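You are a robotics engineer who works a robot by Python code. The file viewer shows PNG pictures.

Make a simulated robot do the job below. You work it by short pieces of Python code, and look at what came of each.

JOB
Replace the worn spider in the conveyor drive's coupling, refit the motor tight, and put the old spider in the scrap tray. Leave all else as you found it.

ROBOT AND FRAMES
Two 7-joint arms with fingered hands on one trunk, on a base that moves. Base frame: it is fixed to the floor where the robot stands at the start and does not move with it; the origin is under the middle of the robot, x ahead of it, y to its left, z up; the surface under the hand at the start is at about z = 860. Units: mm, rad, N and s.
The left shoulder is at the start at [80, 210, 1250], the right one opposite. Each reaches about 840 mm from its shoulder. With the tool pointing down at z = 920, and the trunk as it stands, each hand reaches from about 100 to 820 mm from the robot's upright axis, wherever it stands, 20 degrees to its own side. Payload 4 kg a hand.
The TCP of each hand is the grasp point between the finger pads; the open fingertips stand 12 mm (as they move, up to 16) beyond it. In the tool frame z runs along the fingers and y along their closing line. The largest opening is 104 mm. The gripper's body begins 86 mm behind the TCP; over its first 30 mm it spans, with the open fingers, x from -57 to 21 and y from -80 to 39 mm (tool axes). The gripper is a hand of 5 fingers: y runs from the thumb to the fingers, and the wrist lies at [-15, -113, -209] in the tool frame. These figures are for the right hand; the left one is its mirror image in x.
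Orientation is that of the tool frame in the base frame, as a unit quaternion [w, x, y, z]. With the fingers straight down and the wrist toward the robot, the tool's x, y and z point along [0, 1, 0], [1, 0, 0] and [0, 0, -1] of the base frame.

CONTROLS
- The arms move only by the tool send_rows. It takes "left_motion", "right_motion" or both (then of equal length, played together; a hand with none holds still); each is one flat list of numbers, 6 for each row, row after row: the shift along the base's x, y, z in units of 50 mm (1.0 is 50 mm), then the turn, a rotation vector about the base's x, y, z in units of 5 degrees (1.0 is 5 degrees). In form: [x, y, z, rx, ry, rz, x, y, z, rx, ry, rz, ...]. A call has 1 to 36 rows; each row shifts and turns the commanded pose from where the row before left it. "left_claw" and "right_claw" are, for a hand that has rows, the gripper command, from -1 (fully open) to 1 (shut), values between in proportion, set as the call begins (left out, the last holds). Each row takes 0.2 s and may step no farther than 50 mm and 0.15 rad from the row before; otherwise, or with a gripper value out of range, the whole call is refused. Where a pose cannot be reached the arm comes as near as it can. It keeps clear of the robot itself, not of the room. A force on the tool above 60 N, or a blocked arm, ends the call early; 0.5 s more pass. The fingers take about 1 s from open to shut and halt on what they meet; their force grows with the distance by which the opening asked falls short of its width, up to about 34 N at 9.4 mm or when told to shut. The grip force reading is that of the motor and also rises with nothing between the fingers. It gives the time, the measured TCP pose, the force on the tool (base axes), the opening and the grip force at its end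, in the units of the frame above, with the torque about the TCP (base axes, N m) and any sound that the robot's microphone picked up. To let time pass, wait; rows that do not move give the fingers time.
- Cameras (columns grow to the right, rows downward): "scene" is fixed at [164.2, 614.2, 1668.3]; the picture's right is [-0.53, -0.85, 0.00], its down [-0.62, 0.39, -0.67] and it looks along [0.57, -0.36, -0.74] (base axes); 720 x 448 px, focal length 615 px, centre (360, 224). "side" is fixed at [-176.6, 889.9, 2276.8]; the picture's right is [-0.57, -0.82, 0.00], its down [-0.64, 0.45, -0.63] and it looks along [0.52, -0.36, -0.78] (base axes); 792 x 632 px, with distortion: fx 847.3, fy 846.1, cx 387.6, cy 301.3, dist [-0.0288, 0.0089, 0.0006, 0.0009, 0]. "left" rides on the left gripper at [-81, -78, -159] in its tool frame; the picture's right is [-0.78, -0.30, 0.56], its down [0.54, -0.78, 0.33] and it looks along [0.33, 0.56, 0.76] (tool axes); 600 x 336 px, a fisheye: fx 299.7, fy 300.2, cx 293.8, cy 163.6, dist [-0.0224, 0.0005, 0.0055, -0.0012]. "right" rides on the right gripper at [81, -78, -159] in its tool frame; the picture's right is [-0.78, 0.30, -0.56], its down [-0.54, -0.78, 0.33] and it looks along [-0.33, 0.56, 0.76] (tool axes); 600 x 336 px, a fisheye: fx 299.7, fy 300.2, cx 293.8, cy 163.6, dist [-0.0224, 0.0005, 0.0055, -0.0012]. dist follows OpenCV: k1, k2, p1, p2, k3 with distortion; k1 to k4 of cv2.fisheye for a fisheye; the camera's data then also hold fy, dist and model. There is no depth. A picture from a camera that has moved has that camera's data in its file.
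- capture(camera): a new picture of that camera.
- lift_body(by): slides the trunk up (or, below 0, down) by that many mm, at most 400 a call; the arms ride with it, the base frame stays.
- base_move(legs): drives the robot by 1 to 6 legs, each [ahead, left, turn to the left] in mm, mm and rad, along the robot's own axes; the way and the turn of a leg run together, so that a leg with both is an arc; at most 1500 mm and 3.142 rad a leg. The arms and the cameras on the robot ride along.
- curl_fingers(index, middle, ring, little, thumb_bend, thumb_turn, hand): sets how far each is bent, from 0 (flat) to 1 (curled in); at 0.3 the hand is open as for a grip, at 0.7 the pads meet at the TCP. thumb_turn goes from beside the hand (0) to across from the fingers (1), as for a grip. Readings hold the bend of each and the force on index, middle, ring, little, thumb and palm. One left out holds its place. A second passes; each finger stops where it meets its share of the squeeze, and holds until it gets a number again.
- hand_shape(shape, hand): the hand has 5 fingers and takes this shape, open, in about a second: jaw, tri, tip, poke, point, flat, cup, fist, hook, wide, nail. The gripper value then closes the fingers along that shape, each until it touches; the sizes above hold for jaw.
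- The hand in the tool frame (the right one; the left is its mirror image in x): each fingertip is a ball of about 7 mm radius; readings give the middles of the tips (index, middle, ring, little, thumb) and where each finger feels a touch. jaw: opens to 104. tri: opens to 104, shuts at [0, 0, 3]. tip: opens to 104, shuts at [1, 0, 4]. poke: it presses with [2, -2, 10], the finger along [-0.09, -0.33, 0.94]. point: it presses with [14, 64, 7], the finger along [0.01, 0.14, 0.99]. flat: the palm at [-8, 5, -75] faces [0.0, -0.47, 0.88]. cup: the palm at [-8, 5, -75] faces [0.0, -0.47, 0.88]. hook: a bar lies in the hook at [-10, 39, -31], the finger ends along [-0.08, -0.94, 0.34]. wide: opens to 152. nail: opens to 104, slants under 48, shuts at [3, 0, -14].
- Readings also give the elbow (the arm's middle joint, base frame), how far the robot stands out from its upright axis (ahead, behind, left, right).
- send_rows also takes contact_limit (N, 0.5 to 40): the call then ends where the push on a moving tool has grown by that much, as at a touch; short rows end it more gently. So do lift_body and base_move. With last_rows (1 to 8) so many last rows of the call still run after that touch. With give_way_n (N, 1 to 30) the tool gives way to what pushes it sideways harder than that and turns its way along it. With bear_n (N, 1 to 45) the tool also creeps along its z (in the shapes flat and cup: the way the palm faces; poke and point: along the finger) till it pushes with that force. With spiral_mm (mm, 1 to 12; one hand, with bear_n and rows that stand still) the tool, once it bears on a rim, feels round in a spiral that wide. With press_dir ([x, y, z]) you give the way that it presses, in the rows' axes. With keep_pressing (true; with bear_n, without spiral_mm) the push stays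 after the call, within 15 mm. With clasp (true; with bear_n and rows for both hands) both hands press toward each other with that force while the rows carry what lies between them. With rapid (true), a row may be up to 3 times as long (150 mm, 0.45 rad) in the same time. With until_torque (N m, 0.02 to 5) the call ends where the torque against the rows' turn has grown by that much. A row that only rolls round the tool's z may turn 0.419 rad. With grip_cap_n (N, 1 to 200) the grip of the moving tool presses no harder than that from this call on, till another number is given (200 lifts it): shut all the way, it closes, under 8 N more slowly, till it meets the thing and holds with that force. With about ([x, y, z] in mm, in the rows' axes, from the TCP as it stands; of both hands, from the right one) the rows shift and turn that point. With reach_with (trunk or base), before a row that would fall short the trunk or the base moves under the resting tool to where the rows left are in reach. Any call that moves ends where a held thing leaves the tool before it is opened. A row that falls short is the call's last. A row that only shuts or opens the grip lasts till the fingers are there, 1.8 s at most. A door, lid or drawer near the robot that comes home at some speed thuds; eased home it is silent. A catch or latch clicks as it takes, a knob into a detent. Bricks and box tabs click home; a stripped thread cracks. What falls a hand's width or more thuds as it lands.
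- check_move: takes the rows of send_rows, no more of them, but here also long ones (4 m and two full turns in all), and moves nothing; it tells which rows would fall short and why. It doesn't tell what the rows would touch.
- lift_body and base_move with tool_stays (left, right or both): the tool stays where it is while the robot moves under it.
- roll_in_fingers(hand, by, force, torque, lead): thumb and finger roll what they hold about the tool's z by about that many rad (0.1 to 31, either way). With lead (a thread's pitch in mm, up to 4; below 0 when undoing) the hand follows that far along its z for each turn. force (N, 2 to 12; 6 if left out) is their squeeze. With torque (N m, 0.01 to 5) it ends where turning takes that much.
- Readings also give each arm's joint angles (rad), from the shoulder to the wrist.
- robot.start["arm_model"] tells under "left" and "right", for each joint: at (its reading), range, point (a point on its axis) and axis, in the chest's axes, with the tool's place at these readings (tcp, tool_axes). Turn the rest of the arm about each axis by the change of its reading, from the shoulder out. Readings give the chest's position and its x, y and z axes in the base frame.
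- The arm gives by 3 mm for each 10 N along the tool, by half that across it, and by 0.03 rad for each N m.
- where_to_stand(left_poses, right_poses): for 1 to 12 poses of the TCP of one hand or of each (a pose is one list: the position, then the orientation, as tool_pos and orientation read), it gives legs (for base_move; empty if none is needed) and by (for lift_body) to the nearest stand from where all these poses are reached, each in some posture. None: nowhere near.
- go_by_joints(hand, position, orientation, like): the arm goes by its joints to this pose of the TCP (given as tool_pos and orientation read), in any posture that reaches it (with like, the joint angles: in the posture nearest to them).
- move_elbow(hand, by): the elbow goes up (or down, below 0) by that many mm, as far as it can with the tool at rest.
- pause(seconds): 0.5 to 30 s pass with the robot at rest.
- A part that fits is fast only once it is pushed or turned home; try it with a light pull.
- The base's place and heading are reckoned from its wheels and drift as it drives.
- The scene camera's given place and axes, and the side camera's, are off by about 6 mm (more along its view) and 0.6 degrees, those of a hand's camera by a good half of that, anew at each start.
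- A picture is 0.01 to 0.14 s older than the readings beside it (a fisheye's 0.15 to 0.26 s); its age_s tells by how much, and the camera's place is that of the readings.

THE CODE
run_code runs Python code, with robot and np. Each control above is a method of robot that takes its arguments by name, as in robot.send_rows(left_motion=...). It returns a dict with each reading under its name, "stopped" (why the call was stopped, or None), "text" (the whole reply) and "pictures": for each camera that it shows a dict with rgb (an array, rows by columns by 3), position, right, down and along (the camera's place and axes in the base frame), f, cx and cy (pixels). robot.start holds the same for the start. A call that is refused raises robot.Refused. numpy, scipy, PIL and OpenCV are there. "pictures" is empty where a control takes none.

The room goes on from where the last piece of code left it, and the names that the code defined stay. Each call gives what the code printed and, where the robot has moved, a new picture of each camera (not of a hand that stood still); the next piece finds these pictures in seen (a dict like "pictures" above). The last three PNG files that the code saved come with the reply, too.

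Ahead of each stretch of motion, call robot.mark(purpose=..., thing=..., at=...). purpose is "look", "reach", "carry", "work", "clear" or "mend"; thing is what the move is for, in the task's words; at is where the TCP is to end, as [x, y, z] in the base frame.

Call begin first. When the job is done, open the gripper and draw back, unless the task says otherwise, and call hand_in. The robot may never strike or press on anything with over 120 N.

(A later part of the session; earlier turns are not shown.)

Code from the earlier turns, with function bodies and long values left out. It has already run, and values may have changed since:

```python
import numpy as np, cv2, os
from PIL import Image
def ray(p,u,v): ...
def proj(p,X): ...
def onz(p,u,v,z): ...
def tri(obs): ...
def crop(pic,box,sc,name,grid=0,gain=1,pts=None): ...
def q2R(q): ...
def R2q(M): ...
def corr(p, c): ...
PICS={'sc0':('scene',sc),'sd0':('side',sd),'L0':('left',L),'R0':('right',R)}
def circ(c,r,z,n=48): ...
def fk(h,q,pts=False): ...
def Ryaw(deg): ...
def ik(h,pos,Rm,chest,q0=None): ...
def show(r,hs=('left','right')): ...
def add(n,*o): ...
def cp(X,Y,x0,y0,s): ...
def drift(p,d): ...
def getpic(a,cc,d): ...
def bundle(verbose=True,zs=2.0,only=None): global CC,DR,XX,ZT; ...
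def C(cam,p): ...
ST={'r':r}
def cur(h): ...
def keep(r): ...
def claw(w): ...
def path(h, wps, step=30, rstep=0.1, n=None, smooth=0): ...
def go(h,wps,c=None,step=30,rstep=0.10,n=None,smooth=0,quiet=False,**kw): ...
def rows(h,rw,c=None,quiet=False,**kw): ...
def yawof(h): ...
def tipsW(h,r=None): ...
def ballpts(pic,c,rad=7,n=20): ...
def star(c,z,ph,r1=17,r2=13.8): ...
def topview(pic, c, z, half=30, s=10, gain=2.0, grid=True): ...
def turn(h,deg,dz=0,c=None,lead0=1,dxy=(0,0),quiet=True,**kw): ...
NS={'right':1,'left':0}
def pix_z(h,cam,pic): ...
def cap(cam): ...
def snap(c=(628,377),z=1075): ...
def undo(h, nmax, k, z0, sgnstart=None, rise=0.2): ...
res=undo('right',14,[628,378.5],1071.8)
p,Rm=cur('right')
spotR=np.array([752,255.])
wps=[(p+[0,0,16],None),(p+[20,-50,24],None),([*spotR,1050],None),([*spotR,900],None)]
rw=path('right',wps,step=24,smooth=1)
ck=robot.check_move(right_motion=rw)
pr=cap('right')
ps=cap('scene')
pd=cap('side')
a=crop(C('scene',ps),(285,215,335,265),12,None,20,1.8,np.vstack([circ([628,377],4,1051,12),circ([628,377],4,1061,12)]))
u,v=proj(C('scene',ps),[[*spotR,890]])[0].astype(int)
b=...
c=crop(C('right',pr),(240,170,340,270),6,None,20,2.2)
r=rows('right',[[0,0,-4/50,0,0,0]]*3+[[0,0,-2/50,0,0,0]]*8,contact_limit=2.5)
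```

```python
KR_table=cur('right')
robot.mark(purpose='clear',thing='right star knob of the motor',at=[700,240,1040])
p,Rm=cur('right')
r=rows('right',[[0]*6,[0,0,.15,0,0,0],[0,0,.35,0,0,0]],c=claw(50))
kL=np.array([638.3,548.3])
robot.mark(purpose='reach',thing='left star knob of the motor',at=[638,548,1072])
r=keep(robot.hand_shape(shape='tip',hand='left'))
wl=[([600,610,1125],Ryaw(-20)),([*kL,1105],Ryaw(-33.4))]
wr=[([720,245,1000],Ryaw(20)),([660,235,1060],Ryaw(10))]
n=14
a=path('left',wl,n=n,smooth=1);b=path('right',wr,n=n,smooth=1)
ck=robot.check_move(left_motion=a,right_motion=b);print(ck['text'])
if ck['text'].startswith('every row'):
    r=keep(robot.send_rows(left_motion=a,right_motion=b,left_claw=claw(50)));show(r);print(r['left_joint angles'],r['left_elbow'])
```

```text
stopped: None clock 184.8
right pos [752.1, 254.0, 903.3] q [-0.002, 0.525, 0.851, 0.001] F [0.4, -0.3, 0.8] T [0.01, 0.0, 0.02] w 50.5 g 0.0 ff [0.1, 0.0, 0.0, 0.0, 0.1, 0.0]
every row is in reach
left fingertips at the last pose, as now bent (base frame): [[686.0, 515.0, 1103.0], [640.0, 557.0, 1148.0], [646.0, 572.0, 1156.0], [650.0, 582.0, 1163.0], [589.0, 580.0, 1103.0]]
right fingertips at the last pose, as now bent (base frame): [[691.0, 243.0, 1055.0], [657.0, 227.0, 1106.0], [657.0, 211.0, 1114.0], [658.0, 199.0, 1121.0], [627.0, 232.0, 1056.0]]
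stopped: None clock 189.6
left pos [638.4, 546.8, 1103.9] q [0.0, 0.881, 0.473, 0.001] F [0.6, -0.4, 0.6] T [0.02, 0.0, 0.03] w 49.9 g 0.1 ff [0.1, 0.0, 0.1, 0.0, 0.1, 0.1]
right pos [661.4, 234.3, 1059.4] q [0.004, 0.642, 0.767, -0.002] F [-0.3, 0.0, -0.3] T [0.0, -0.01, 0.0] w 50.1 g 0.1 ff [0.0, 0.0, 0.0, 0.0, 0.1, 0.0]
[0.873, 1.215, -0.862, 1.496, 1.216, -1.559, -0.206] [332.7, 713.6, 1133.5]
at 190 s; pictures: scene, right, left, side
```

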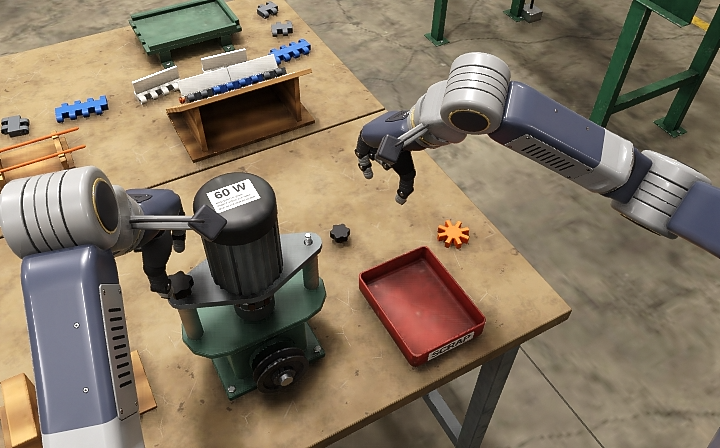

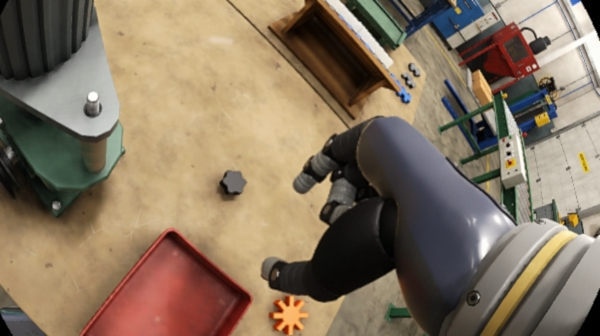

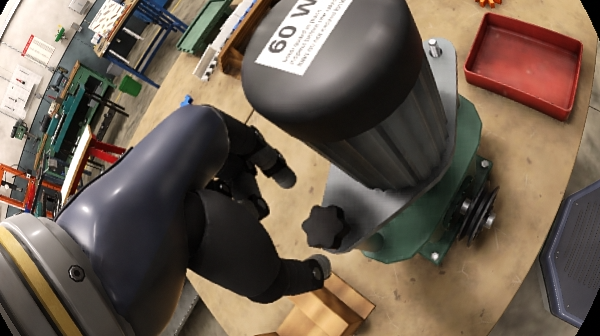

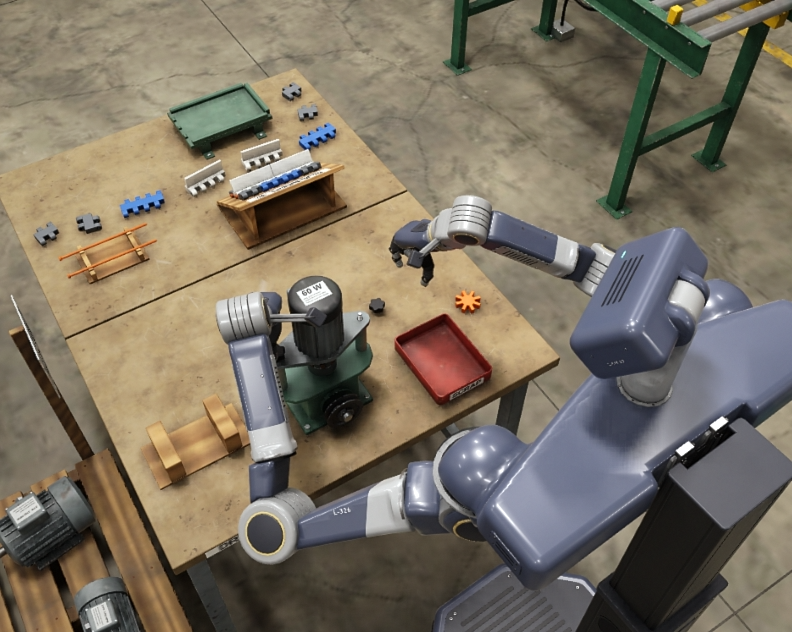

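```python
P3=dict(seen); PICS['L3']=('left',P3['left']); PICS['R3']=('right',P3['right'])
L3c=C('left',P3['left']); tw=tipsW('left')
allp=np.array(list(XX.values()))
crop(L3c,(250,140,370,300),7,'a.png',20,1.8,np.vstack([ballpts(L3c,tw[0]),ballpts(L3c,tw[4]),star(kL,1074,29),allp]))
crop(L3c,(230,0,600,290),3,'b.png',20,1.6,allp)
crop(C('right',P3['right']),(30,70,330,336),4,'c.png',20,1.6,allp)
```

```text
at 190 s; pictures: a.png, b.png, c.png
```

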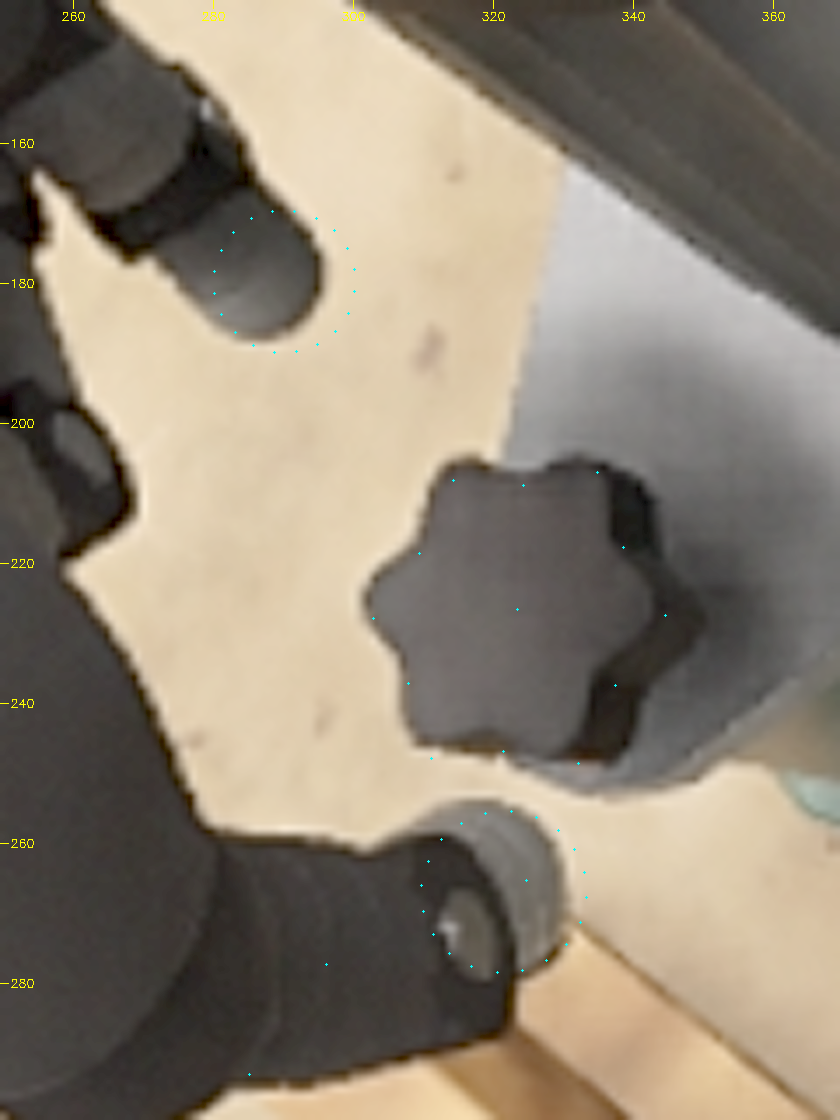

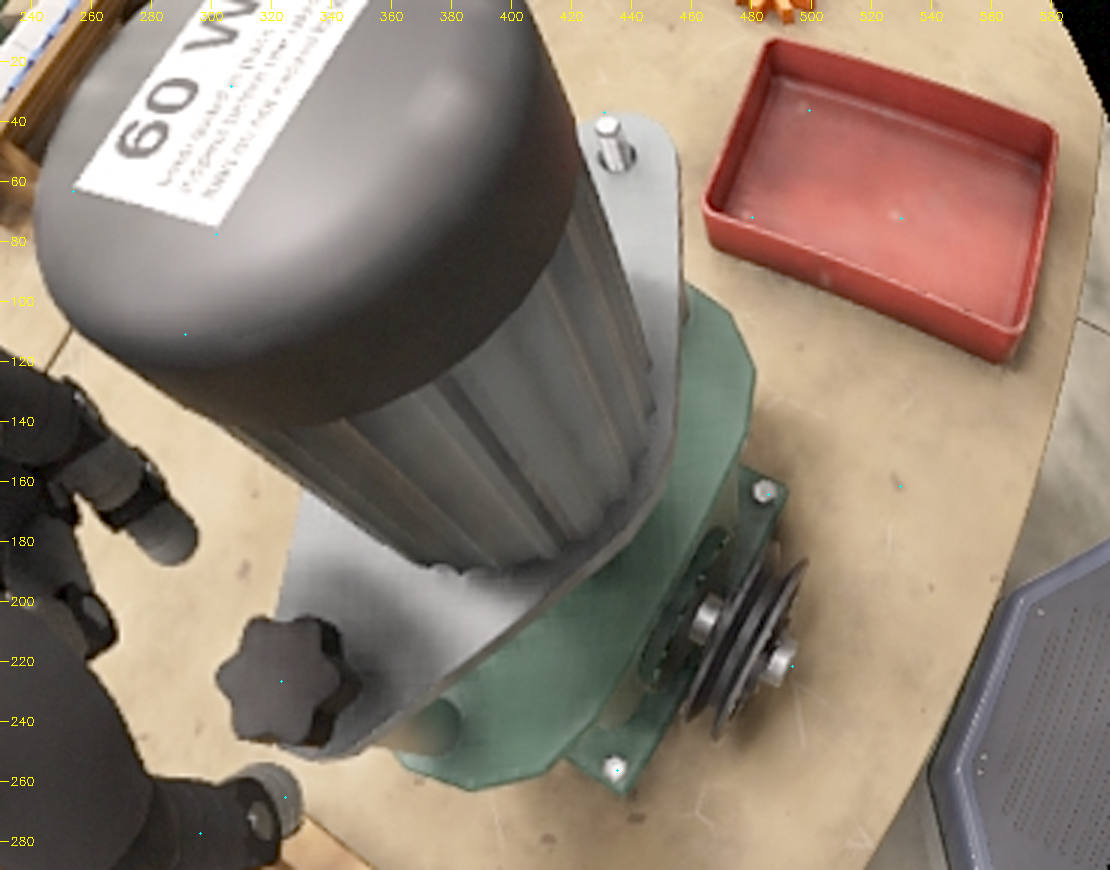

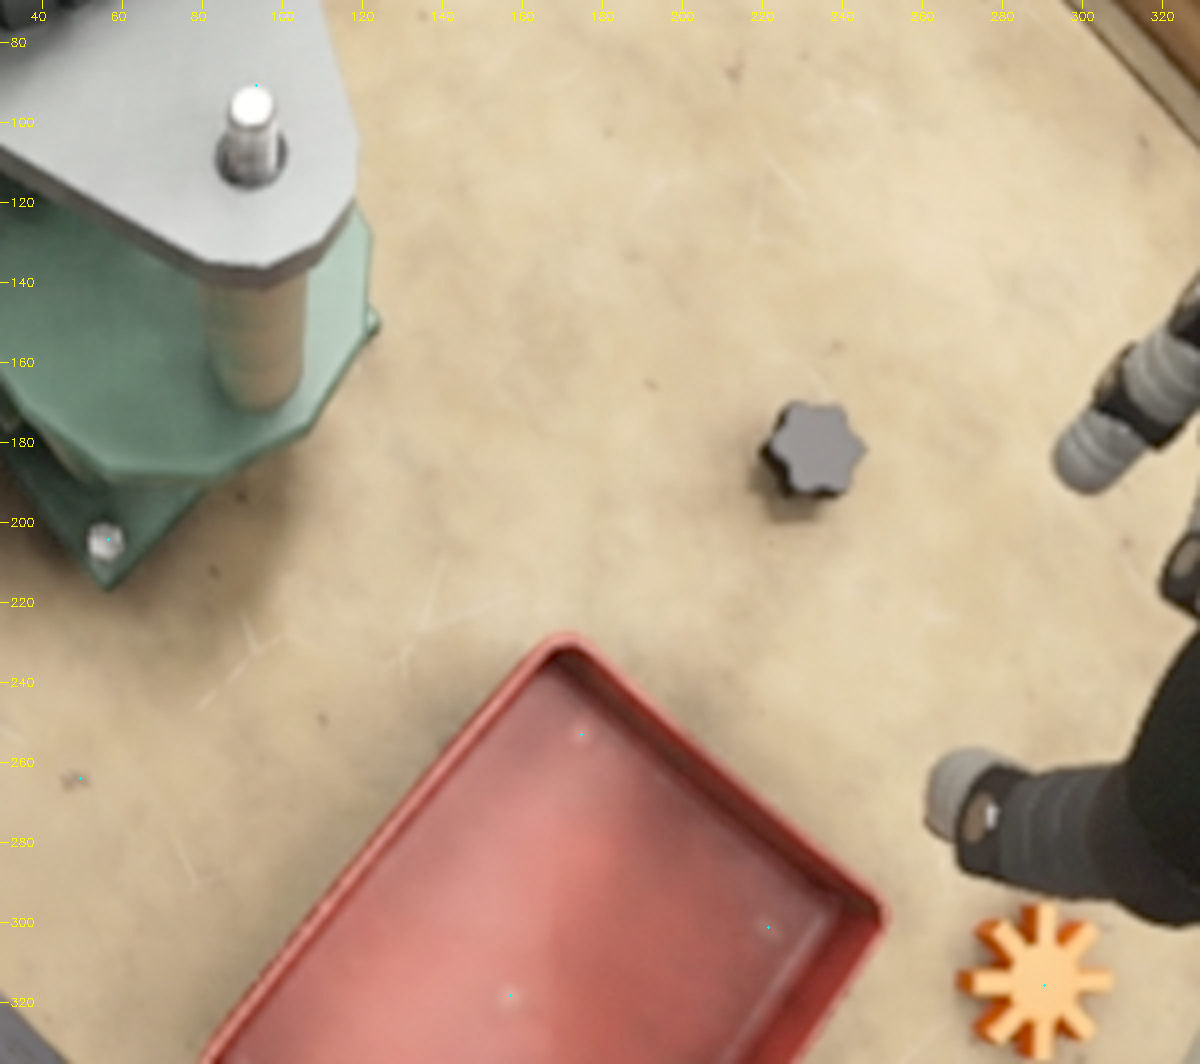

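```python
kL=np.array([638.5,548.6])
print(robot.check_move(left_motion=path('left',[([*kL,1072],Ryaw(-33.4)),([*kL,1072],Ryaw(27))],step=15))['text'])
r=go('left',[([*kL,1072],Ryaw(-33.4))],step=12)
robot.mark(purpose='work',thing='left star knob of the motor',at=[638,549,1072])
r=rows('left',[[0]*6],c=claw(18)); print(r['left_fingertips'],r['left_touch'])
r=rows('left',[[0,0,0,0,0,0.3]]*6,until_torque=0.12); print(yawof('left'))
```

```text
every row is in reach
left fingertips at the last pose, as now bent (base frame): [[666.0, 564.0, 1070.0], [630.0, 556.0, 1121.0], [620.0, 568.0, 1130.0], [615.0, 578.0, 1136.0], [609.0, 534.0, 1071.0]]
stopped: None clock 190.8
left pos [637.0, 550.2, 1072.3] q [0.001, 0.881, 0.474, 0.0] F [0.6, -0.1, -0.3] T [-0.01, 0.04, -0.03] w 49.9 g 0.0 ff [0.0, 0.1, 0.0, 0.0, 0.0, 0.0]
stopped: None clock 191.9
left pos [638.3, 550.2, 1072.4] q [0.001, 0.881, 0.474, 0.0] F [1.9, 0.8, -0.2] T [-0.01, -0.07, 0.01] w 27.3 g 34.2 ff [29.3, 0.0, 0.0, 0.0, 28.1, 0.1]
[[-0.2, 22.2, 3.3], [7.8, -3.8, -51.8], [25.5, -6.7, -60.1], [36.0, -8.7, -65.6], [0.2, -19.0, 1.8]] [[-1.0, 19.3, 4.8], None, None, None, [-1.0, -15.0, 2.3]]
stopped: None clock 193.6
left pos [639.1, 549.7, 1073.3] q [0.003, 0.841, 0.541, -0.003] F [4.1, -1.3, -0.2] T [-0.01, -0.07, -0.01] w 27.4 g 32.4 ff [20.8, 0.0, 0.1, 0.0, 17.8, 0.0]
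[ -0.49   0.   -24.49]
at 194 s; pictures: scene, left, side
```

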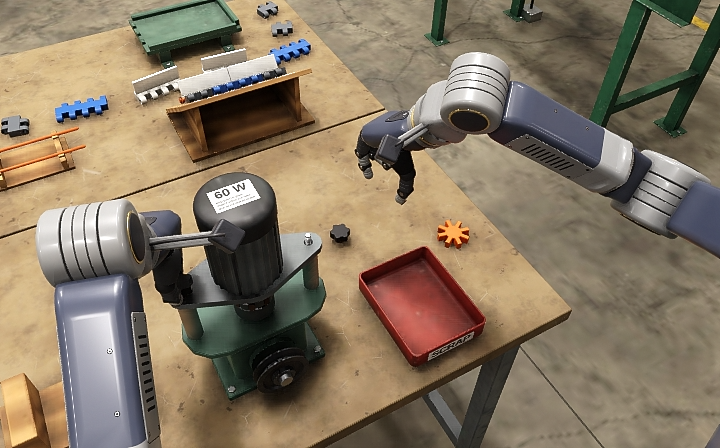

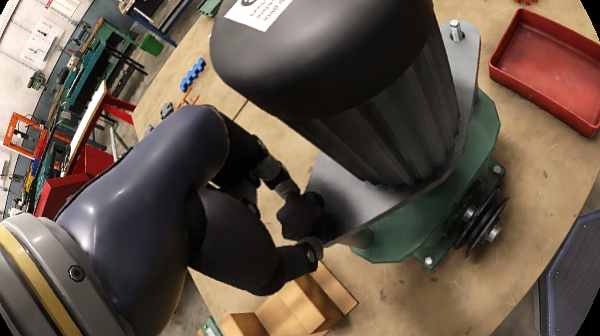

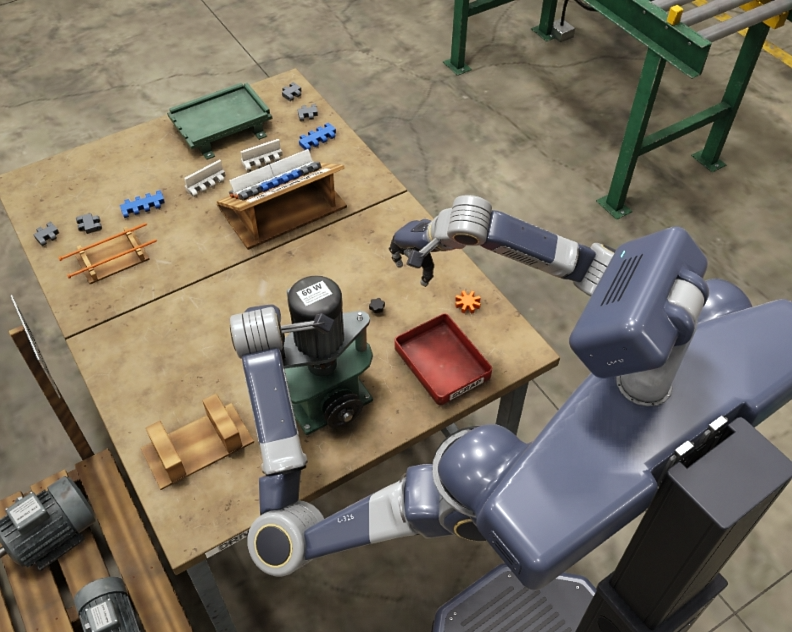

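```python
def undo(h,nmax,k,z0,rise=0.2,ntest=20):
    zo=None
    for i in range(nmax):
        zt=z0+rise*NS[h]
        dz=(zt-ST['r'][h+'_tool_pos'][2]-1.0) if zo is None else -2.5+rise+0.4*(zt-zo)
        dxy=(0,0) if zo is None else 0.3*(np.array(k)-po[:2])
        r=turn(h,-60,dz,c=claw(44),dxy=dxy); po=np.array(r[h+'_tool_pos']); zo=po[2]
        if r['stopped']: return None
        r=turn(h,60,2.5,c=claw(20)); NS[h]+=1
        if r['stopped'] or r[h+'_width']<21.5: return None
        if r[h+'_ft_force'][2]>-1.2 and NS[h]>=ntest:
            r=rows(h,[[0,0,2.5/50,0,0,0],[0]*6,[0]*6],quiet=True); print('   test',r[h+'_tool_pos'],r[h+'_mean force'],r[h+'_width'])
            if r[h+'_mean force'][2]>-1.5: return True
            zo=None
    return False
kL=np.array([639.4,549.2])
r=turn('left',51,1.0,lead0=0,dxy=(0.8,-0.3)); NS['left']=1
if not r['stopped']: res=undo('left',8,kL,1072.0); print(res,NS)
print(ST['r']['left_joint angles'],ST['r']['left_fingertips'])
```

```text
l  +51 t1.1 p [637.2, 550.2, 1073.3] yaw 27.07 F [-2.1, 0.7, -1.2] Tz -0.02 w 26.5 ff [18.2, 0.1, 0.0, 0.1, 19.0, 0.0] 
l  -60 t2.1 p [640.7, 550.1, 1072.4] yaw -33.54 F [0.0, 0.3, 0.7] Tz 0.0 w 42.3 ff [0.1, 0.0, 0.1, 0.0, 0.1, 0.0] 
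l  +60 t1.9 p [639.4, 549.1, 1073.4] yaw 26.97 F [-2.3, -0.2, -5.0] Tz -0.01 w 25.5 ff [15.0, 0.0, 0.0, 0.0, 15.8, 0.1] 
l  -60 t2.6 p [638.9, 548.9, 1073.2] yaw -33.79 F [0.0, -0.1, 0.0] Tz 0.02 w 43.6 ff [0.0, 0.1, 0.0, 0.0, 0.0, 0.0] 
l  +60 t1.9 p [639.2, 546.9, 1073.3] yaw 26.66 F [-2.0, -2.9, -4.2] Tz -0.01 w 24.7 ff [20.0, 0.0, 0.1, 0.0, 22.1, 0.0] 
l  -60 t2.5 p [639.5, 548.9, 1072.8] yaw -33.38 F [-0.2, 0.5, -1.0] Tz 0.01 w 43.8 ff [0.0, 0.1, 0.0, 0.0, 0.0, 0.1] 
l  +60 t1.7 p [638.3, 548.7, 1073.5] yaw 26.91 F [-1.5, -0.4, -1.8] Tz -0.03 w 23.9 ff [20.0, 0.0, 0.0, 0.0, 21.6, 0.0] 
l  -60 t2.1 p [641.0, 548.3, 1073.4] yaw -33.28 F [0.5, 0.9, 0.3] Tz 0.01 w 44.4 ff [0.0, 0.1, 0.0, 0.0, 0.0, 0.0] 
l  +60 t1.7 p [639.0, 548.4, 1073.6] yaw 26.56 F [-1.6, -0.2, -2.5] Tz -0.01 w 25.1 ff [18.5, 0.0, 0.1, 0.1, 20.7, 0.0] 
l  -60 t2.3 p [638.6, 549.5, 1072.5] yaw -33.28 F [-0.5, 0.0, 0.2] Tz -0.01 w 45.0 ff [0.0, 0.0, 0.0, 0.0, 0.0, 0.0] 
l  +60 t1.7 p [637.5, 549.4, 1073.8] yaw 26.75 F [-0.6, -0.4, -2.0] Tz 0.02 w 26.0 ff [23.7, 0.1, 0.0, 0.1, 24.2, 0.0] 
l  -60 t2.1 p [638.2, 550.7, 1072.3] yaw -33.44 F [-0.3, -0.2, -0.5] Tz 0.02 w 44.2 ff [0.0, 0.0, 0.0, 0.0, 0.0, 0.1] 
l  +60 t1.7 p [638.1, 548.9, 1073.0] yaw 26.66 F [-3.6, -1.6, -2.1] Tz -0.01 w 24.6 ff [20.1, 0.0, 0.0, 0.0, 23.4, 0.0] 
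l  -60 t2.1 p [640.8, 549.4, 1073.5] yaw -33.54 F [-0.3, 0.2, 0.6] Tz 0.01 w 44.4 ff [0.0, 0.0, 0.1, 0.1, 0.0, 0.1] 
l  +60 t1.8 p [638.0, 550.6, 1073.8] yaw 26.81 F [-2.9, 4.4, -4.8] Tz 0.06 w 27.8 ff [17.2, 0.0, 0.1, 0.1, 19.1, 0.1] 
l  -60 t2.5 p [638.7, 549.0, 1072.3] yaw -33.64 F [-0.6, -0.1, -0.2] Tz -0.01 w 43.4 ff [0.0, 0.1, 0.1, 0.0, 0.1, 0.0] 
l  +60 t1.9 p [638.8, 548.4, 1074.7] yaw 26.81 F [-1.3, 0.0, -2.4] Tz -0.04 w 24.3 ff [18.9, 0.0, 0.0, 0.0, 20.8, 0.0] 
False {'right': 22, 'left': 9}
[0.777, 1.218, -1.094, 1.696, 0.62, -1.765, 1.005] [[-0.1, 20.2, 3.7], [8.0, -2.6, -57.2], [24.5, -5.6, -63.7], [37.6, -5.7, -69.6], [-1.2, -21.2, 3.1]]
at 227 s; pictures: scene, left, side
```

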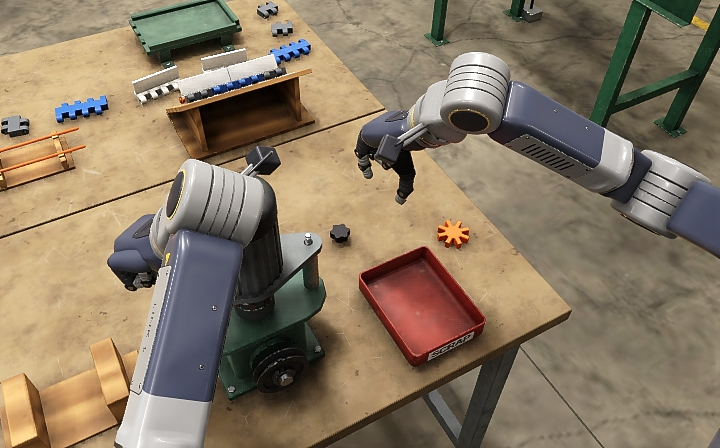

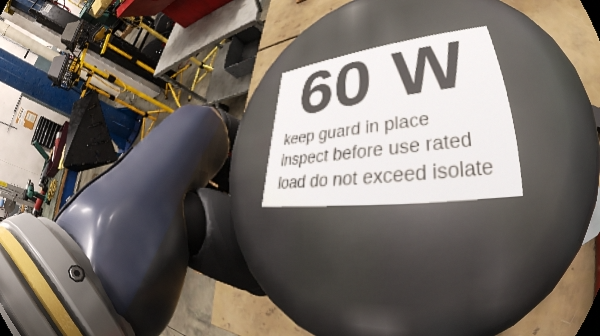

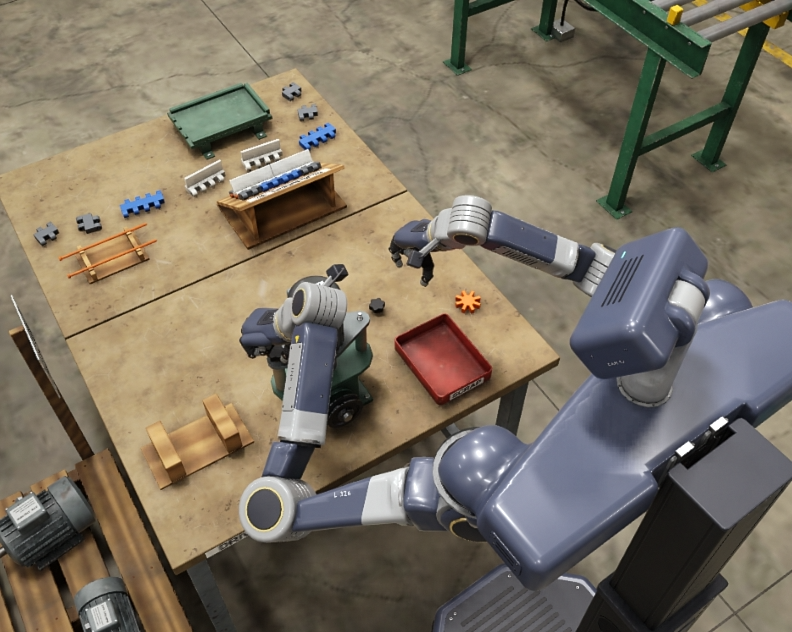

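```python
kL=np.array([638.7,549.2])
res=undo('left',22,kL,1072.0); print(res,NS)
print(ST['r']['left_fingertips'])
```

```text
l  -60 t2.2 p [640.0, 549.5, 1074.7] yaw -33.79 F [-0.3, 0.1, -0.4] Tz -0.02 w 43.9 ff [0.0, 0.1, 0.0, 0.0, 0.0, 0.1] 
l  +60 t2.0 p [639.7, 549.9, 1075.0] yaw 26.5 F [0.0, 0.1, -3.1] Tz -0.02 w 24.1 ff [17.2, 0.0, 0.0, 0.0, 17.3, 0.0] 
l  -60 t2.2 p [638.3, 548.6, 1075.0] yaw -33.44 F [0.4, -0.1, 0.1] Tz -0.01 w 44.1 ff [0.1, 0.0, 0.0, 0.0, 0.0, 0.1] 
l  +60 t1.7 p [637.8, 548.0, 1074.8] yaw 26.91 F [-0.6, 0.3, -1.9] Tz 0.02 w 25.2 ff [21.5, 0.1, 0.1, 0.1, 22.0, 0.1] 
l  -60 t2.2 p [639.3, 549.1, 1073.5] yaw -33.38 F [0.1, 0.0, -0.2] Tz -0.02 w 43.1 ff [0.1, 0.0, 0.1, 0.0, 0.0, 0.0] 
l  +60 t1.8 p [636.9, 549.3, 1072.7] yaw 26.81 F [0.6, -2.4, -2.9] Tz -0.02 w 25.1 ff [21.6, 0.1, 0.1, 0.0, 21.5, 0.0] 
l  -60 t2.2 p [638.5, 549.2, 1074.0] yaw -33.54 F [0.3, -0.2, 0.8] Tz 0.0 w 45.0 ff [0.0, 0.1, 0.0, 0.0, 0.1, 0.0] 
l  +60 t1.7 p [637.4, 549.1, 1075.4] yaw 26.91 F [0.3, -0.6, -2.8] Tz -0.03 w 25.9 ff [22.6, 0.1, 0.0, 0.0, 22.2, 0.0] 
l  -60 t2.2 p [637.0, 548.9, 1074.0] yaw -33.69 F [-0.2, -0.5, 0.5] Tz -0.01 w 44.8 ff [0.1, 0.1, 0.0, 0.1, 0.0, 0.1] 
l  +60 t1.7 p [637.6, 547.7, 1074.6] yaw 26.66 F [0.0, -1.6, -6.1] Tz -0.06 w 26.4 ff [23.8, 0.0, 0.0, 0.0, 24.4, 0.0] 
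l  -60 t2.6 p [639.0, 548.2, 1074.5] yaw -33.54 F [-0.8, -0.1, 0.0] Tz 0.01 w 45.1 ff [0.0, 0.0, 0.0, 0.0, 0.0, 0.0] 
l  +60 t1.7 p [638.7, 548.3, 1075.1] yaw 26.66 F [-0.2, -0.7, -3.8] Tz -0.04 w 24.2 ff [20.4, 0.1, 0.1, 0.1, 20.6, 0.0] 
l  -60 t2.9 p [639.1, 548.5, 1074.5] yaw -33.64 F [-0.1, 0.8, -0.4] Tz 0.02 w 44.0 ff [0.0, 0.1, 0.0, 0.0, 0.0, 0.0] 
l  +60 t1.9 p [637.6, 548.5, 1075.1] yaw 26.75 F [-2.6, -0.2, -1.4] Tz 0.0 w 24.9 ff [20.2, 0.0, 0.1, 0.0, 23.6, 0.0] 
l  -60 t2.2 p [639.9, 549.4, 1076.3] yaw -33.69 F [0.1, 0.6, -0.3] Tz -0.03 w 45.1 ff [0.1, 0.0, 0.0, 0.0, 0.0, 0.0] 
l  +60 t1.7 p [637.9, 549.5, 1076.9] yaw 26.66 F [-1.4, -2.6, -2.5] Tz -0.05 w 24.1 ff [22.5, 0.0, 0.1, 0.1, 24.5, 0.0] 
l  -60 t2.2 p [639.2, 549.5, 1075.4] yaw -33.54 F [-0.1, 0.1, -0.5] Tz 0.0 w 45.9 ff [0.0, 0.1, 0.1, 0.0, 0.0, 0.1] 
l  +60 t1.7 p [636.7, 549.0, 1076.2] yaw 26.66 F [-2.0, -2.0, -2.0] Tz -0.02 w 26.2 ff [24.5, 0.1, 0.0, 0.1, 26.9, 0.1] 
l  -60 t2.7 p [638.3, 550.0, 1075.7] yaw -33.64 F [0.3, 0.6, 0.3] Tz 0.01 w 44.0 ff [0.0, 0.0, 0.1, 0.1, 0.0, 0.0] 
l  +60 t1.7 p [638.4, 549.9, 1075.2] yaw 26.66 F [-0.6, -2.5, -2.1] Tz -0.04 w 25.3 ff [21.8, 0.0, 0.0, 0.0, 23.6, 0.1] 
l  -60 t2.0 p [638.1, 549.8, 1075.0] yaw -33.69 F [0.2, 0.5, -0.6] Tz 0.0 w 44.3 ff [0.1, 0.0, 0.0, 0.0, 0.0, 0.0] 
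l  +60 t1.7 p [636.7, 549.6, 1076.1] yaw 26.82 F [-1.4, -2.7, -4.1] Tz -0.02 w 25.9 ff [24.0, 0.0, 0.0, 0.0, 26.7, 0.0] 
l  -60 t2.6 p [638.7, 550.5, 1075.1] yaw -33.54 F [-0.8, -0.3, 0.0] Tz 0.01 w 44.8 ff [0.0, 0.0, 0.1, 0.0, 0.1, 0.1] 
l  +60 t1.8 p [637.2, 548.8, 1077.1] yaw 26.81 F [-0.5, -0.4, -1.2] Tz 0.03 w 26.4 ff [21.5, 0.0, 0.0, 0.0, 23.0, 0.0] 
l  -60 t2.2 p [637.8, 548.8, 1076.2] yaw -33.28 F [0.0, -0.1, 0.3] Tz -0.01 w 44.7 ff [0.0, 0.0, 0.0, 0.1, 0.0, 0.0] 
l  +60 t1.8 p [636.6, 549.8, 1077.2] yaw 26.91 F [0.9, -0.8, -5.1] Tz -0.01 w 26.4 ff [18.4, 0.0, 0.1, 0.0, 18.8, 0.0] 
l  -60 t2.7 p [638.3, 548.5, 1076.5] yaw -33.54 F [1.2, 0.3, 0.0] Tz 0.01 w 44.9 ff [0.0, 0.1, 0.1, 0.0, 0.0, 0.0] 
l  +60 t1.7 p [637.9, 548.0, 1076.9] yaw 26.82 F [0.0, -1.6, -5.3] Tz -0.03 w 25.0 ff [21.1, 0.0, 0.0, 0.0, 22.2, 0.0] 
l  -60 t2.5 p [639.1, 549.9, 1075.5] yaw -33.69 F [-0.2, -0.4, -0.3] Tz 0.02 w 42.9 ff [0.0, 0.0, 0.0, 0.0, 0.1, 0.0] 
l  +60 t1.7 p [638.1, 549.9, 1077.3] yaw 26.82 F [-2.3, 0.8, -2.7] Tz 0.08 w 26.3 ff [20.6, 0.0, 0.0, 0.1, 21.7, 0.1] 
l  -60 t2.0 p [638.7, 549.5, 1078.1] yaw -33.38 F [-1.1, 0.2, -0.5] Tz -0.01 w 43.9 ff [0.0, 0.0, 0.1, 0.0, 0.0, 0.1] 
l  +60 t2.5 p [639.1, 547.1, 1079.1] yaw 26.56 F [-0.2, 0.1, 0.0] Tz 0.01 w 25.3 ff [17.6, 0.1, 0.1, 0.1, 17.5, 0.0] 
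   test [639.2, 548.4, 1083.3] [-0.06, 0.01, -0.46] 25.3
True {'right': 22, 'left': 25}
[[0.0, 20.1, 3.5], [8.3, -2.9, -58.9], [24.7, -4.0, -66.0], [37.3, -6.1, -70.0], [-0.1, -21.6, 3.5]]
at 295 s; pictures: scene, left, side
```

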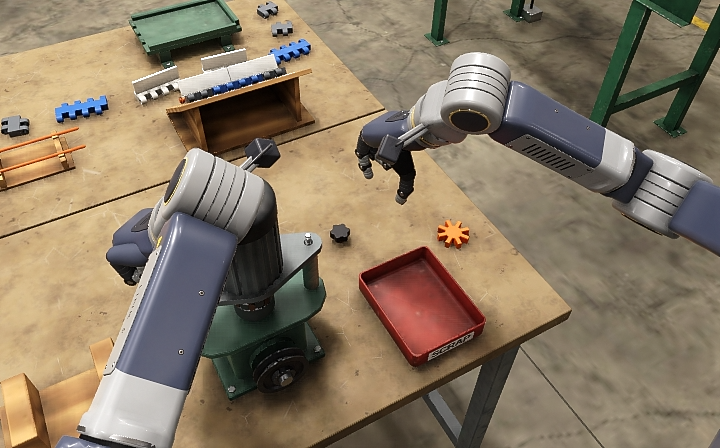

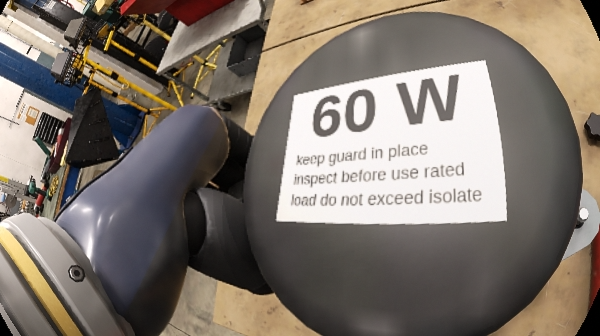

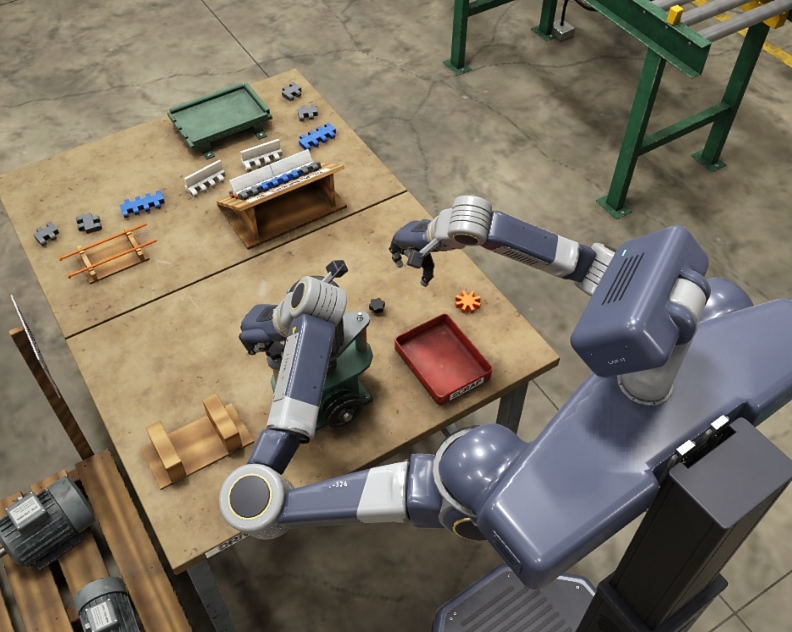

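```python
p,Rm=cur('left')
spotL=np.array([555,672.])
wps=[(p+[0,0,14],None),(p+[-12,40,20],Ryaw(20)),([570,655,1085],Ryaw(2)),([*spotL,1000],Ryaw(-3)),([*spotL,892],None)]
ck=robot.check_move(left_motion=path('left',wps,step=24,smooth=1)); print(ck['text'])
if ck['text'].startswith('every row'):
    robot.mark(purpose='carry',thing='left star knob of the motor',at=[555,672,879])
    r=go('left',wps[:1],step=8)
    r=go('left',wps[1:],step=32,smooth=1)
    if not r['stopped'] and r['left_width']>22:
        r=rows('left',[[0,0,-4/50,0,0,0]]*2+[[0,0,-2/50,0,0,0]]*7,contact_limit=2.5)
        print(r['left_fingertips'],r['left_joint angles'],r['left_elbow'])
```

```text
every row is in reach
left fingertips at the last pose, as now bent (base frame): [[574.0, 672.0, 887.0], [553.0, 681.0, 950.0], [552.0, 698.0, 957.0], [550.0, 710.0, 962.0], [533.0, 674.0, 888.0]]
stopped: None clock 296.1
left pos [638.8, 549.1, 1096.7] q [0.001, 0.526, 0.85, -0.001] F [-0.7, 0.9, 0.0] T [0.0, -0.02, 0.0] w 25.3 g 19.0 ff [17.5, 0.0, 0.0, 0.0, 17.5, 0.1]
stopped: None clock 299.2
left pos [554.3, 670.7, 891.9] q [0.0, 0.725, 0.688, -0.001] F [0.2, -0.2, -0.6] T [0.01, -0.03, 0.05] w 25.0 g 18.4 ff [17.7, 0.0, 0.0, 0.1, 17.8, 0.1]
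stopped: stopped in row 6 (left hand): the force on the tool changed by as much as was asked; the commanded pose now lies on the row's line, as far along as the tool got clock 300.9
left pos [553.3, 671.5, 880.1] q [-0.001, 0.725, 0.688, -0.001] F [0.4, 0.6, 0.1] T [-0.01, -0.03, 0.02] w 24.7 g 18.7 ff [17.9, 0.0, 0.1, 0.0, 17.8, 0.0]
[[0.0, 20.1, 3.5], [8.3, -2.9, -58.9], [24.7, -4.0, -66.0], [37.3, -6.1, -70.0], [1.1, -21.6, 3.3]] [1.573, 0.895, -1.58, 1.651, 0.883, -0.969, 0.024] [142.0, 729.2, 1063.5]
at 301 s; pictures: scene, left, side
```

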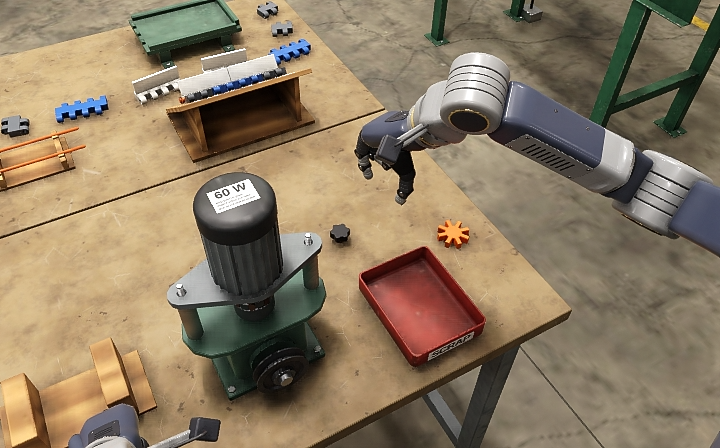

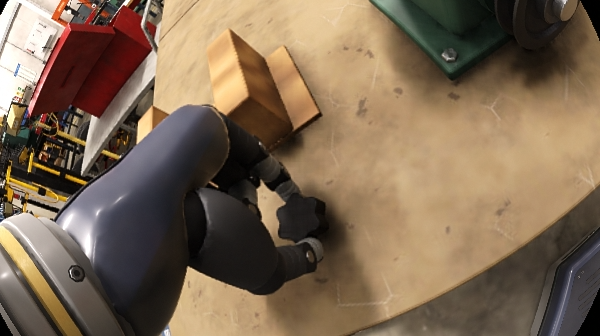

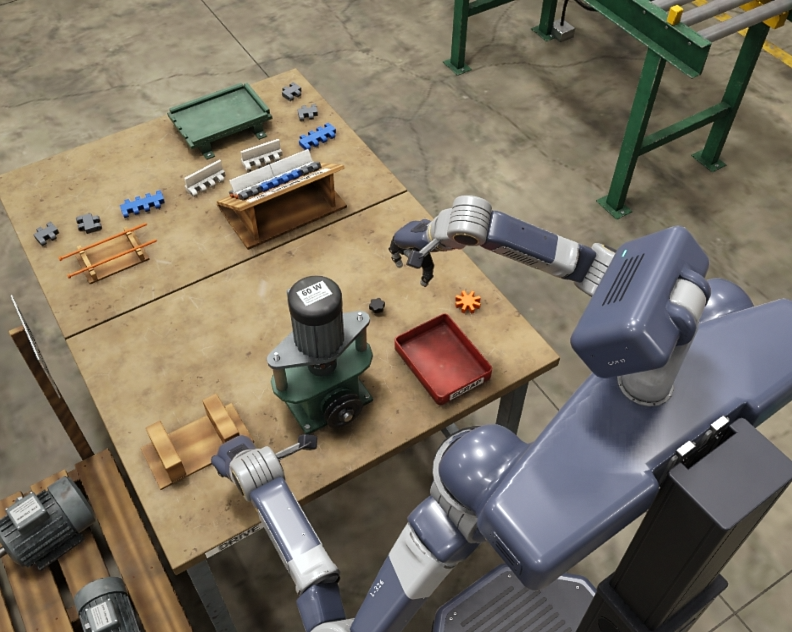

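```python
P4=dict(seen); KL_table=cur('left')
Mc=np.array([634.0,463.3]); YAW=-3.6
ex=Ryaw(YAW)[:,0][:2]
G=Mc-5*ex
p,Rm=cur('left')
wps=[(p+[0,0,60],None),([565,655,1100],None),([595,570,1225],Ryaw(YAW)),([*G,1222],None)]
ck=robot.check_move(left_motion=path('left',wps+[([*G,1158],None),([*G,1258],None),([680,715,1258],None),([680,715,1040],None)],step=50)); print(ck['text'])
robot.mark(purpose='clear',thing='left star knob of the motor',at=[553,671,905])
r=rows('left',[[0]*6,[0,0,.15,0,0,0],[0,0,.35,0,0,0]],c=claw(50))
robot.mark(purpose='reach',thing='motor',at=[*G.round(),1158])
r=go('left',wps,step=38,smooth=1); print(r['left_joint angles'],r['left_elbow'])
r=keep(robot.hand_shape(shape='jaw',hand='left')); show(r,['left'])
```

```text
every row is in reach
left fingertips at the last pose, as now bent (base frame): [[701.0, 714.0, 1036.0], [680.0, 723.0, 1099.0], [679.0, 740.0, 1106.0], [678.0, 752.0, 1111.0], [661.0, 717.0, 1037.0]]
stopped: None clock 302.8
left pos [554.4, 673.8, 905.8] q [0.0, 0.725, 0.688, -0.001] F [-0.5, 0.1, 0.8] T [-0.01, 0.03, -0.04] w 50.7 g 0.0 ff [0.1, 0.0, 0.0, 0.1, 0.0, 0.0]
stopped: None clock 306.4
left pos [633.3, 455.7, 1221.9] q [-0.002, 0.728, 0.686, -0.002] F [-0.2, -0.1, -0.5] T [0.01, 0.01, 0.01] w 50.6 g 0.0 ff [0.0, 0.1, 0.0, 0.1, 0.0, 0.1]
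[0.721, 1.751, -1.084, 1.552, 1.286, -1.599, 0.744] [373.2, 702.6, 1295.1]
stopped: None clock 307.3
left pos [633.3, 456.2, 1222.1] q [-0.002, 0.728, 0.686, -0.002] F [0.1, 0.4, 0.0] T [0.0, 0.01, -0.03] w 95.2 g 0.0 ff [0.1, 0.1, 0.0, 0.0, 0.1, 0.0]
at 307 s; pictures: scene, left, side
```

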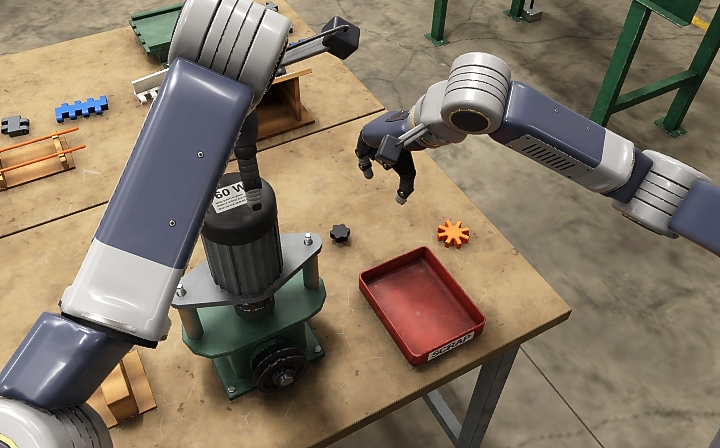

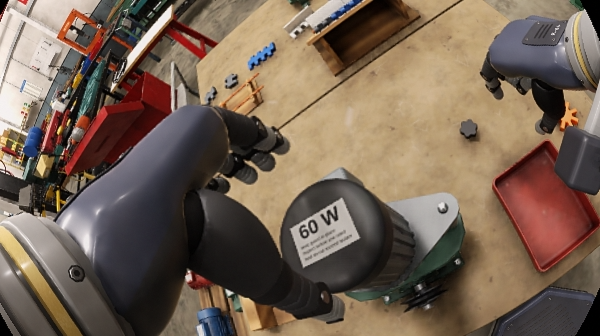

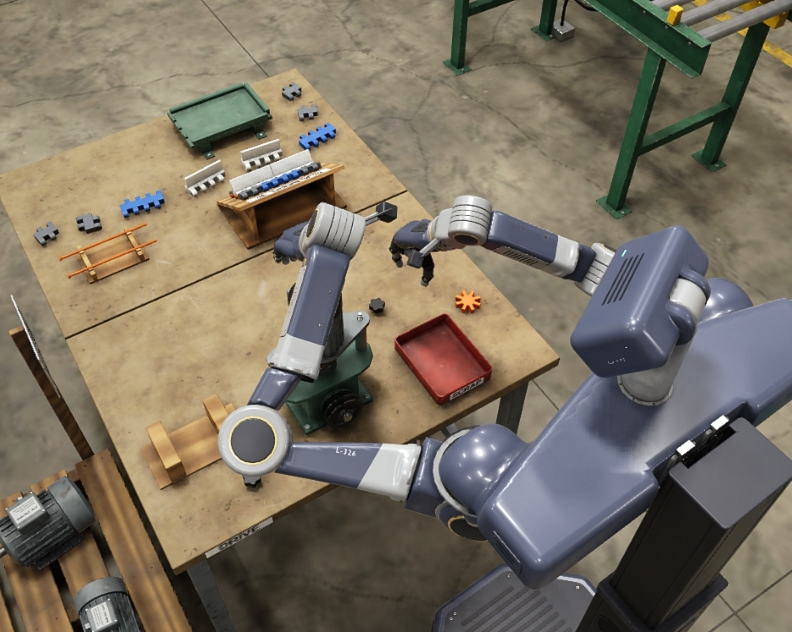

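```python
L5=cap('left'); PICS['L5']=('left',L5); L5c=C('left',L5)
r=ST['r']; print(r['left_fingertips'])
crop(L5c,(260,150,480,320),5,'a.png',20,1.7,np.vstack([circ(Mc,44,1167),circ(Mc,44,1147),np.array(list(XX.values())),circ([628,378.5],4,1066,10)]))
```

```text
[[-6.1, 58.1, 3.1], [10.5, 54.1, 4.6], [27.2, 51.0, 3.0], [43.7, 45.1, -13.7], [0.1, -60.0, 1.1]]
at 309 s; pictures: a.png
```

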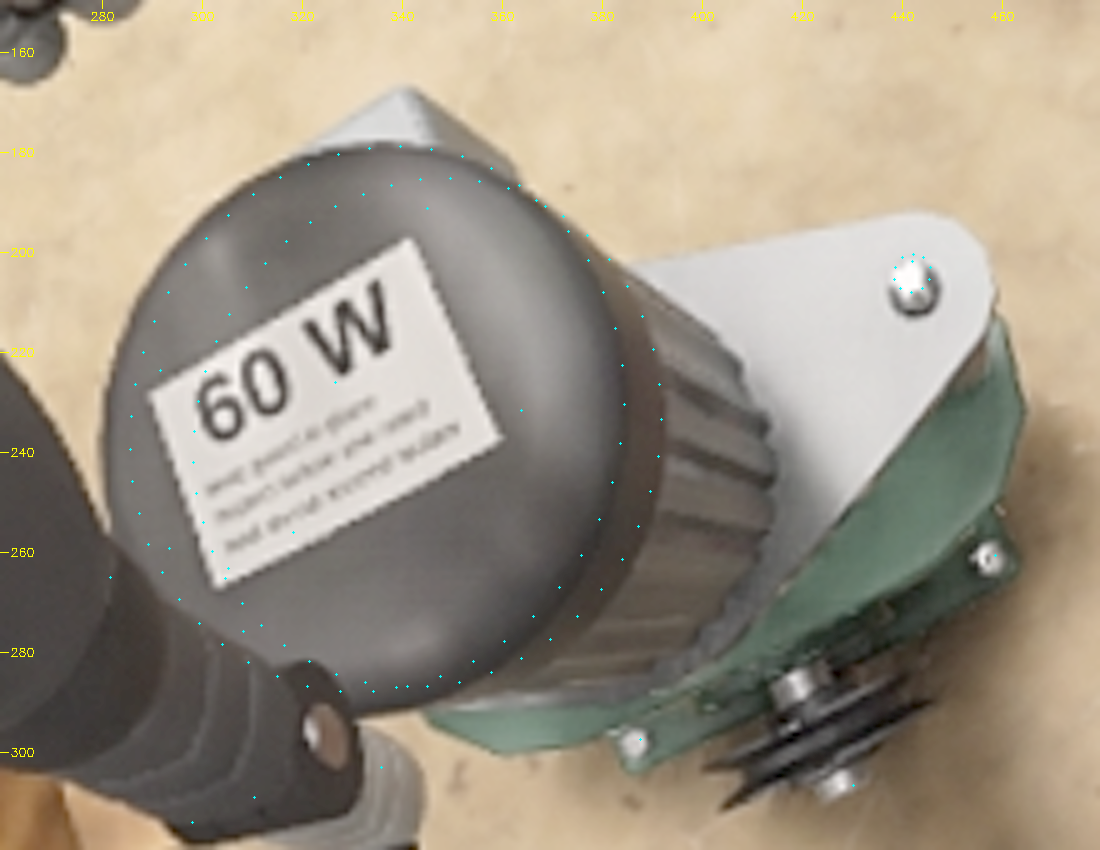

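```python
Mc=np.array([633.2,464.0]); G=Mc-5*ex+[0.5,0]
r=go('left',[([*G,1198],Ryaw(YAW))],c=-1,step=12); print(r['left_fingertips'])
r=go('left',[([*G,1158],Ryaw(YAW))],step=8,contact_limit=5)
if not r['stopped']:
    r=rows('left',[[0]*6]*2,c=1); print(r['left_fingertips'],r['left_touch'])
```

```text
stopped: None clock 312.4
left pos [634.1, 458.8, 1197.8] q [0.003, 0.728, 0.686, 0.004] F [0.1, 0.2, -0.2] T [0.0, 0.0, 0.0] w 96.7 g 0.1 ff [0.0, 0.0, 0.1, 0.0, 0.0, 0.1]
[[-6.1, 58.1, 3.1], [10.0, 59.2, 3.7], [28.1, 58.9, 0.2], [42.6, 54.9, -17.4], [0.1, -60.0, 1.1]]
stopped: None clock 314.6
left pos [633.4, 458.2, 1157.7] q [-0.002, 0.731, 0.682, 0.001] F [0.7, -0.7, -0.1] T [-0.01, -0.03, 0.01] w 96.7 g 0.1 ff [0.0, 0.0, 0.0, 0.0, 0.0, 0.1]
stopped: None clock 315.9
left pos [632.8, 458.1, 1158.9] q [-0.002, 0.731, 0.682, 0.001] F [-1.7, -0.1, -0.3] T [-0.01, 0.03, 0.02] w 88.2 g 34.2 ff [15.6, 6.0, 0.5, 0.0, 24.0, 0.1]
[[-5.4, 50.0, 4.5], [10.9, 50.7, 3.9], [27.6, 47.5, -0.6], [43.0, 48.5, -14.0], [-0.1, -49.4, 4.1]] [[-5.7, 45.5, -12.2], [10.2, 46.2, 4.1], [25.4, 42.0, 0.5], None, [1.3, -44.4, -4.3]]
at 316 s; pictures: scene, left, side
```

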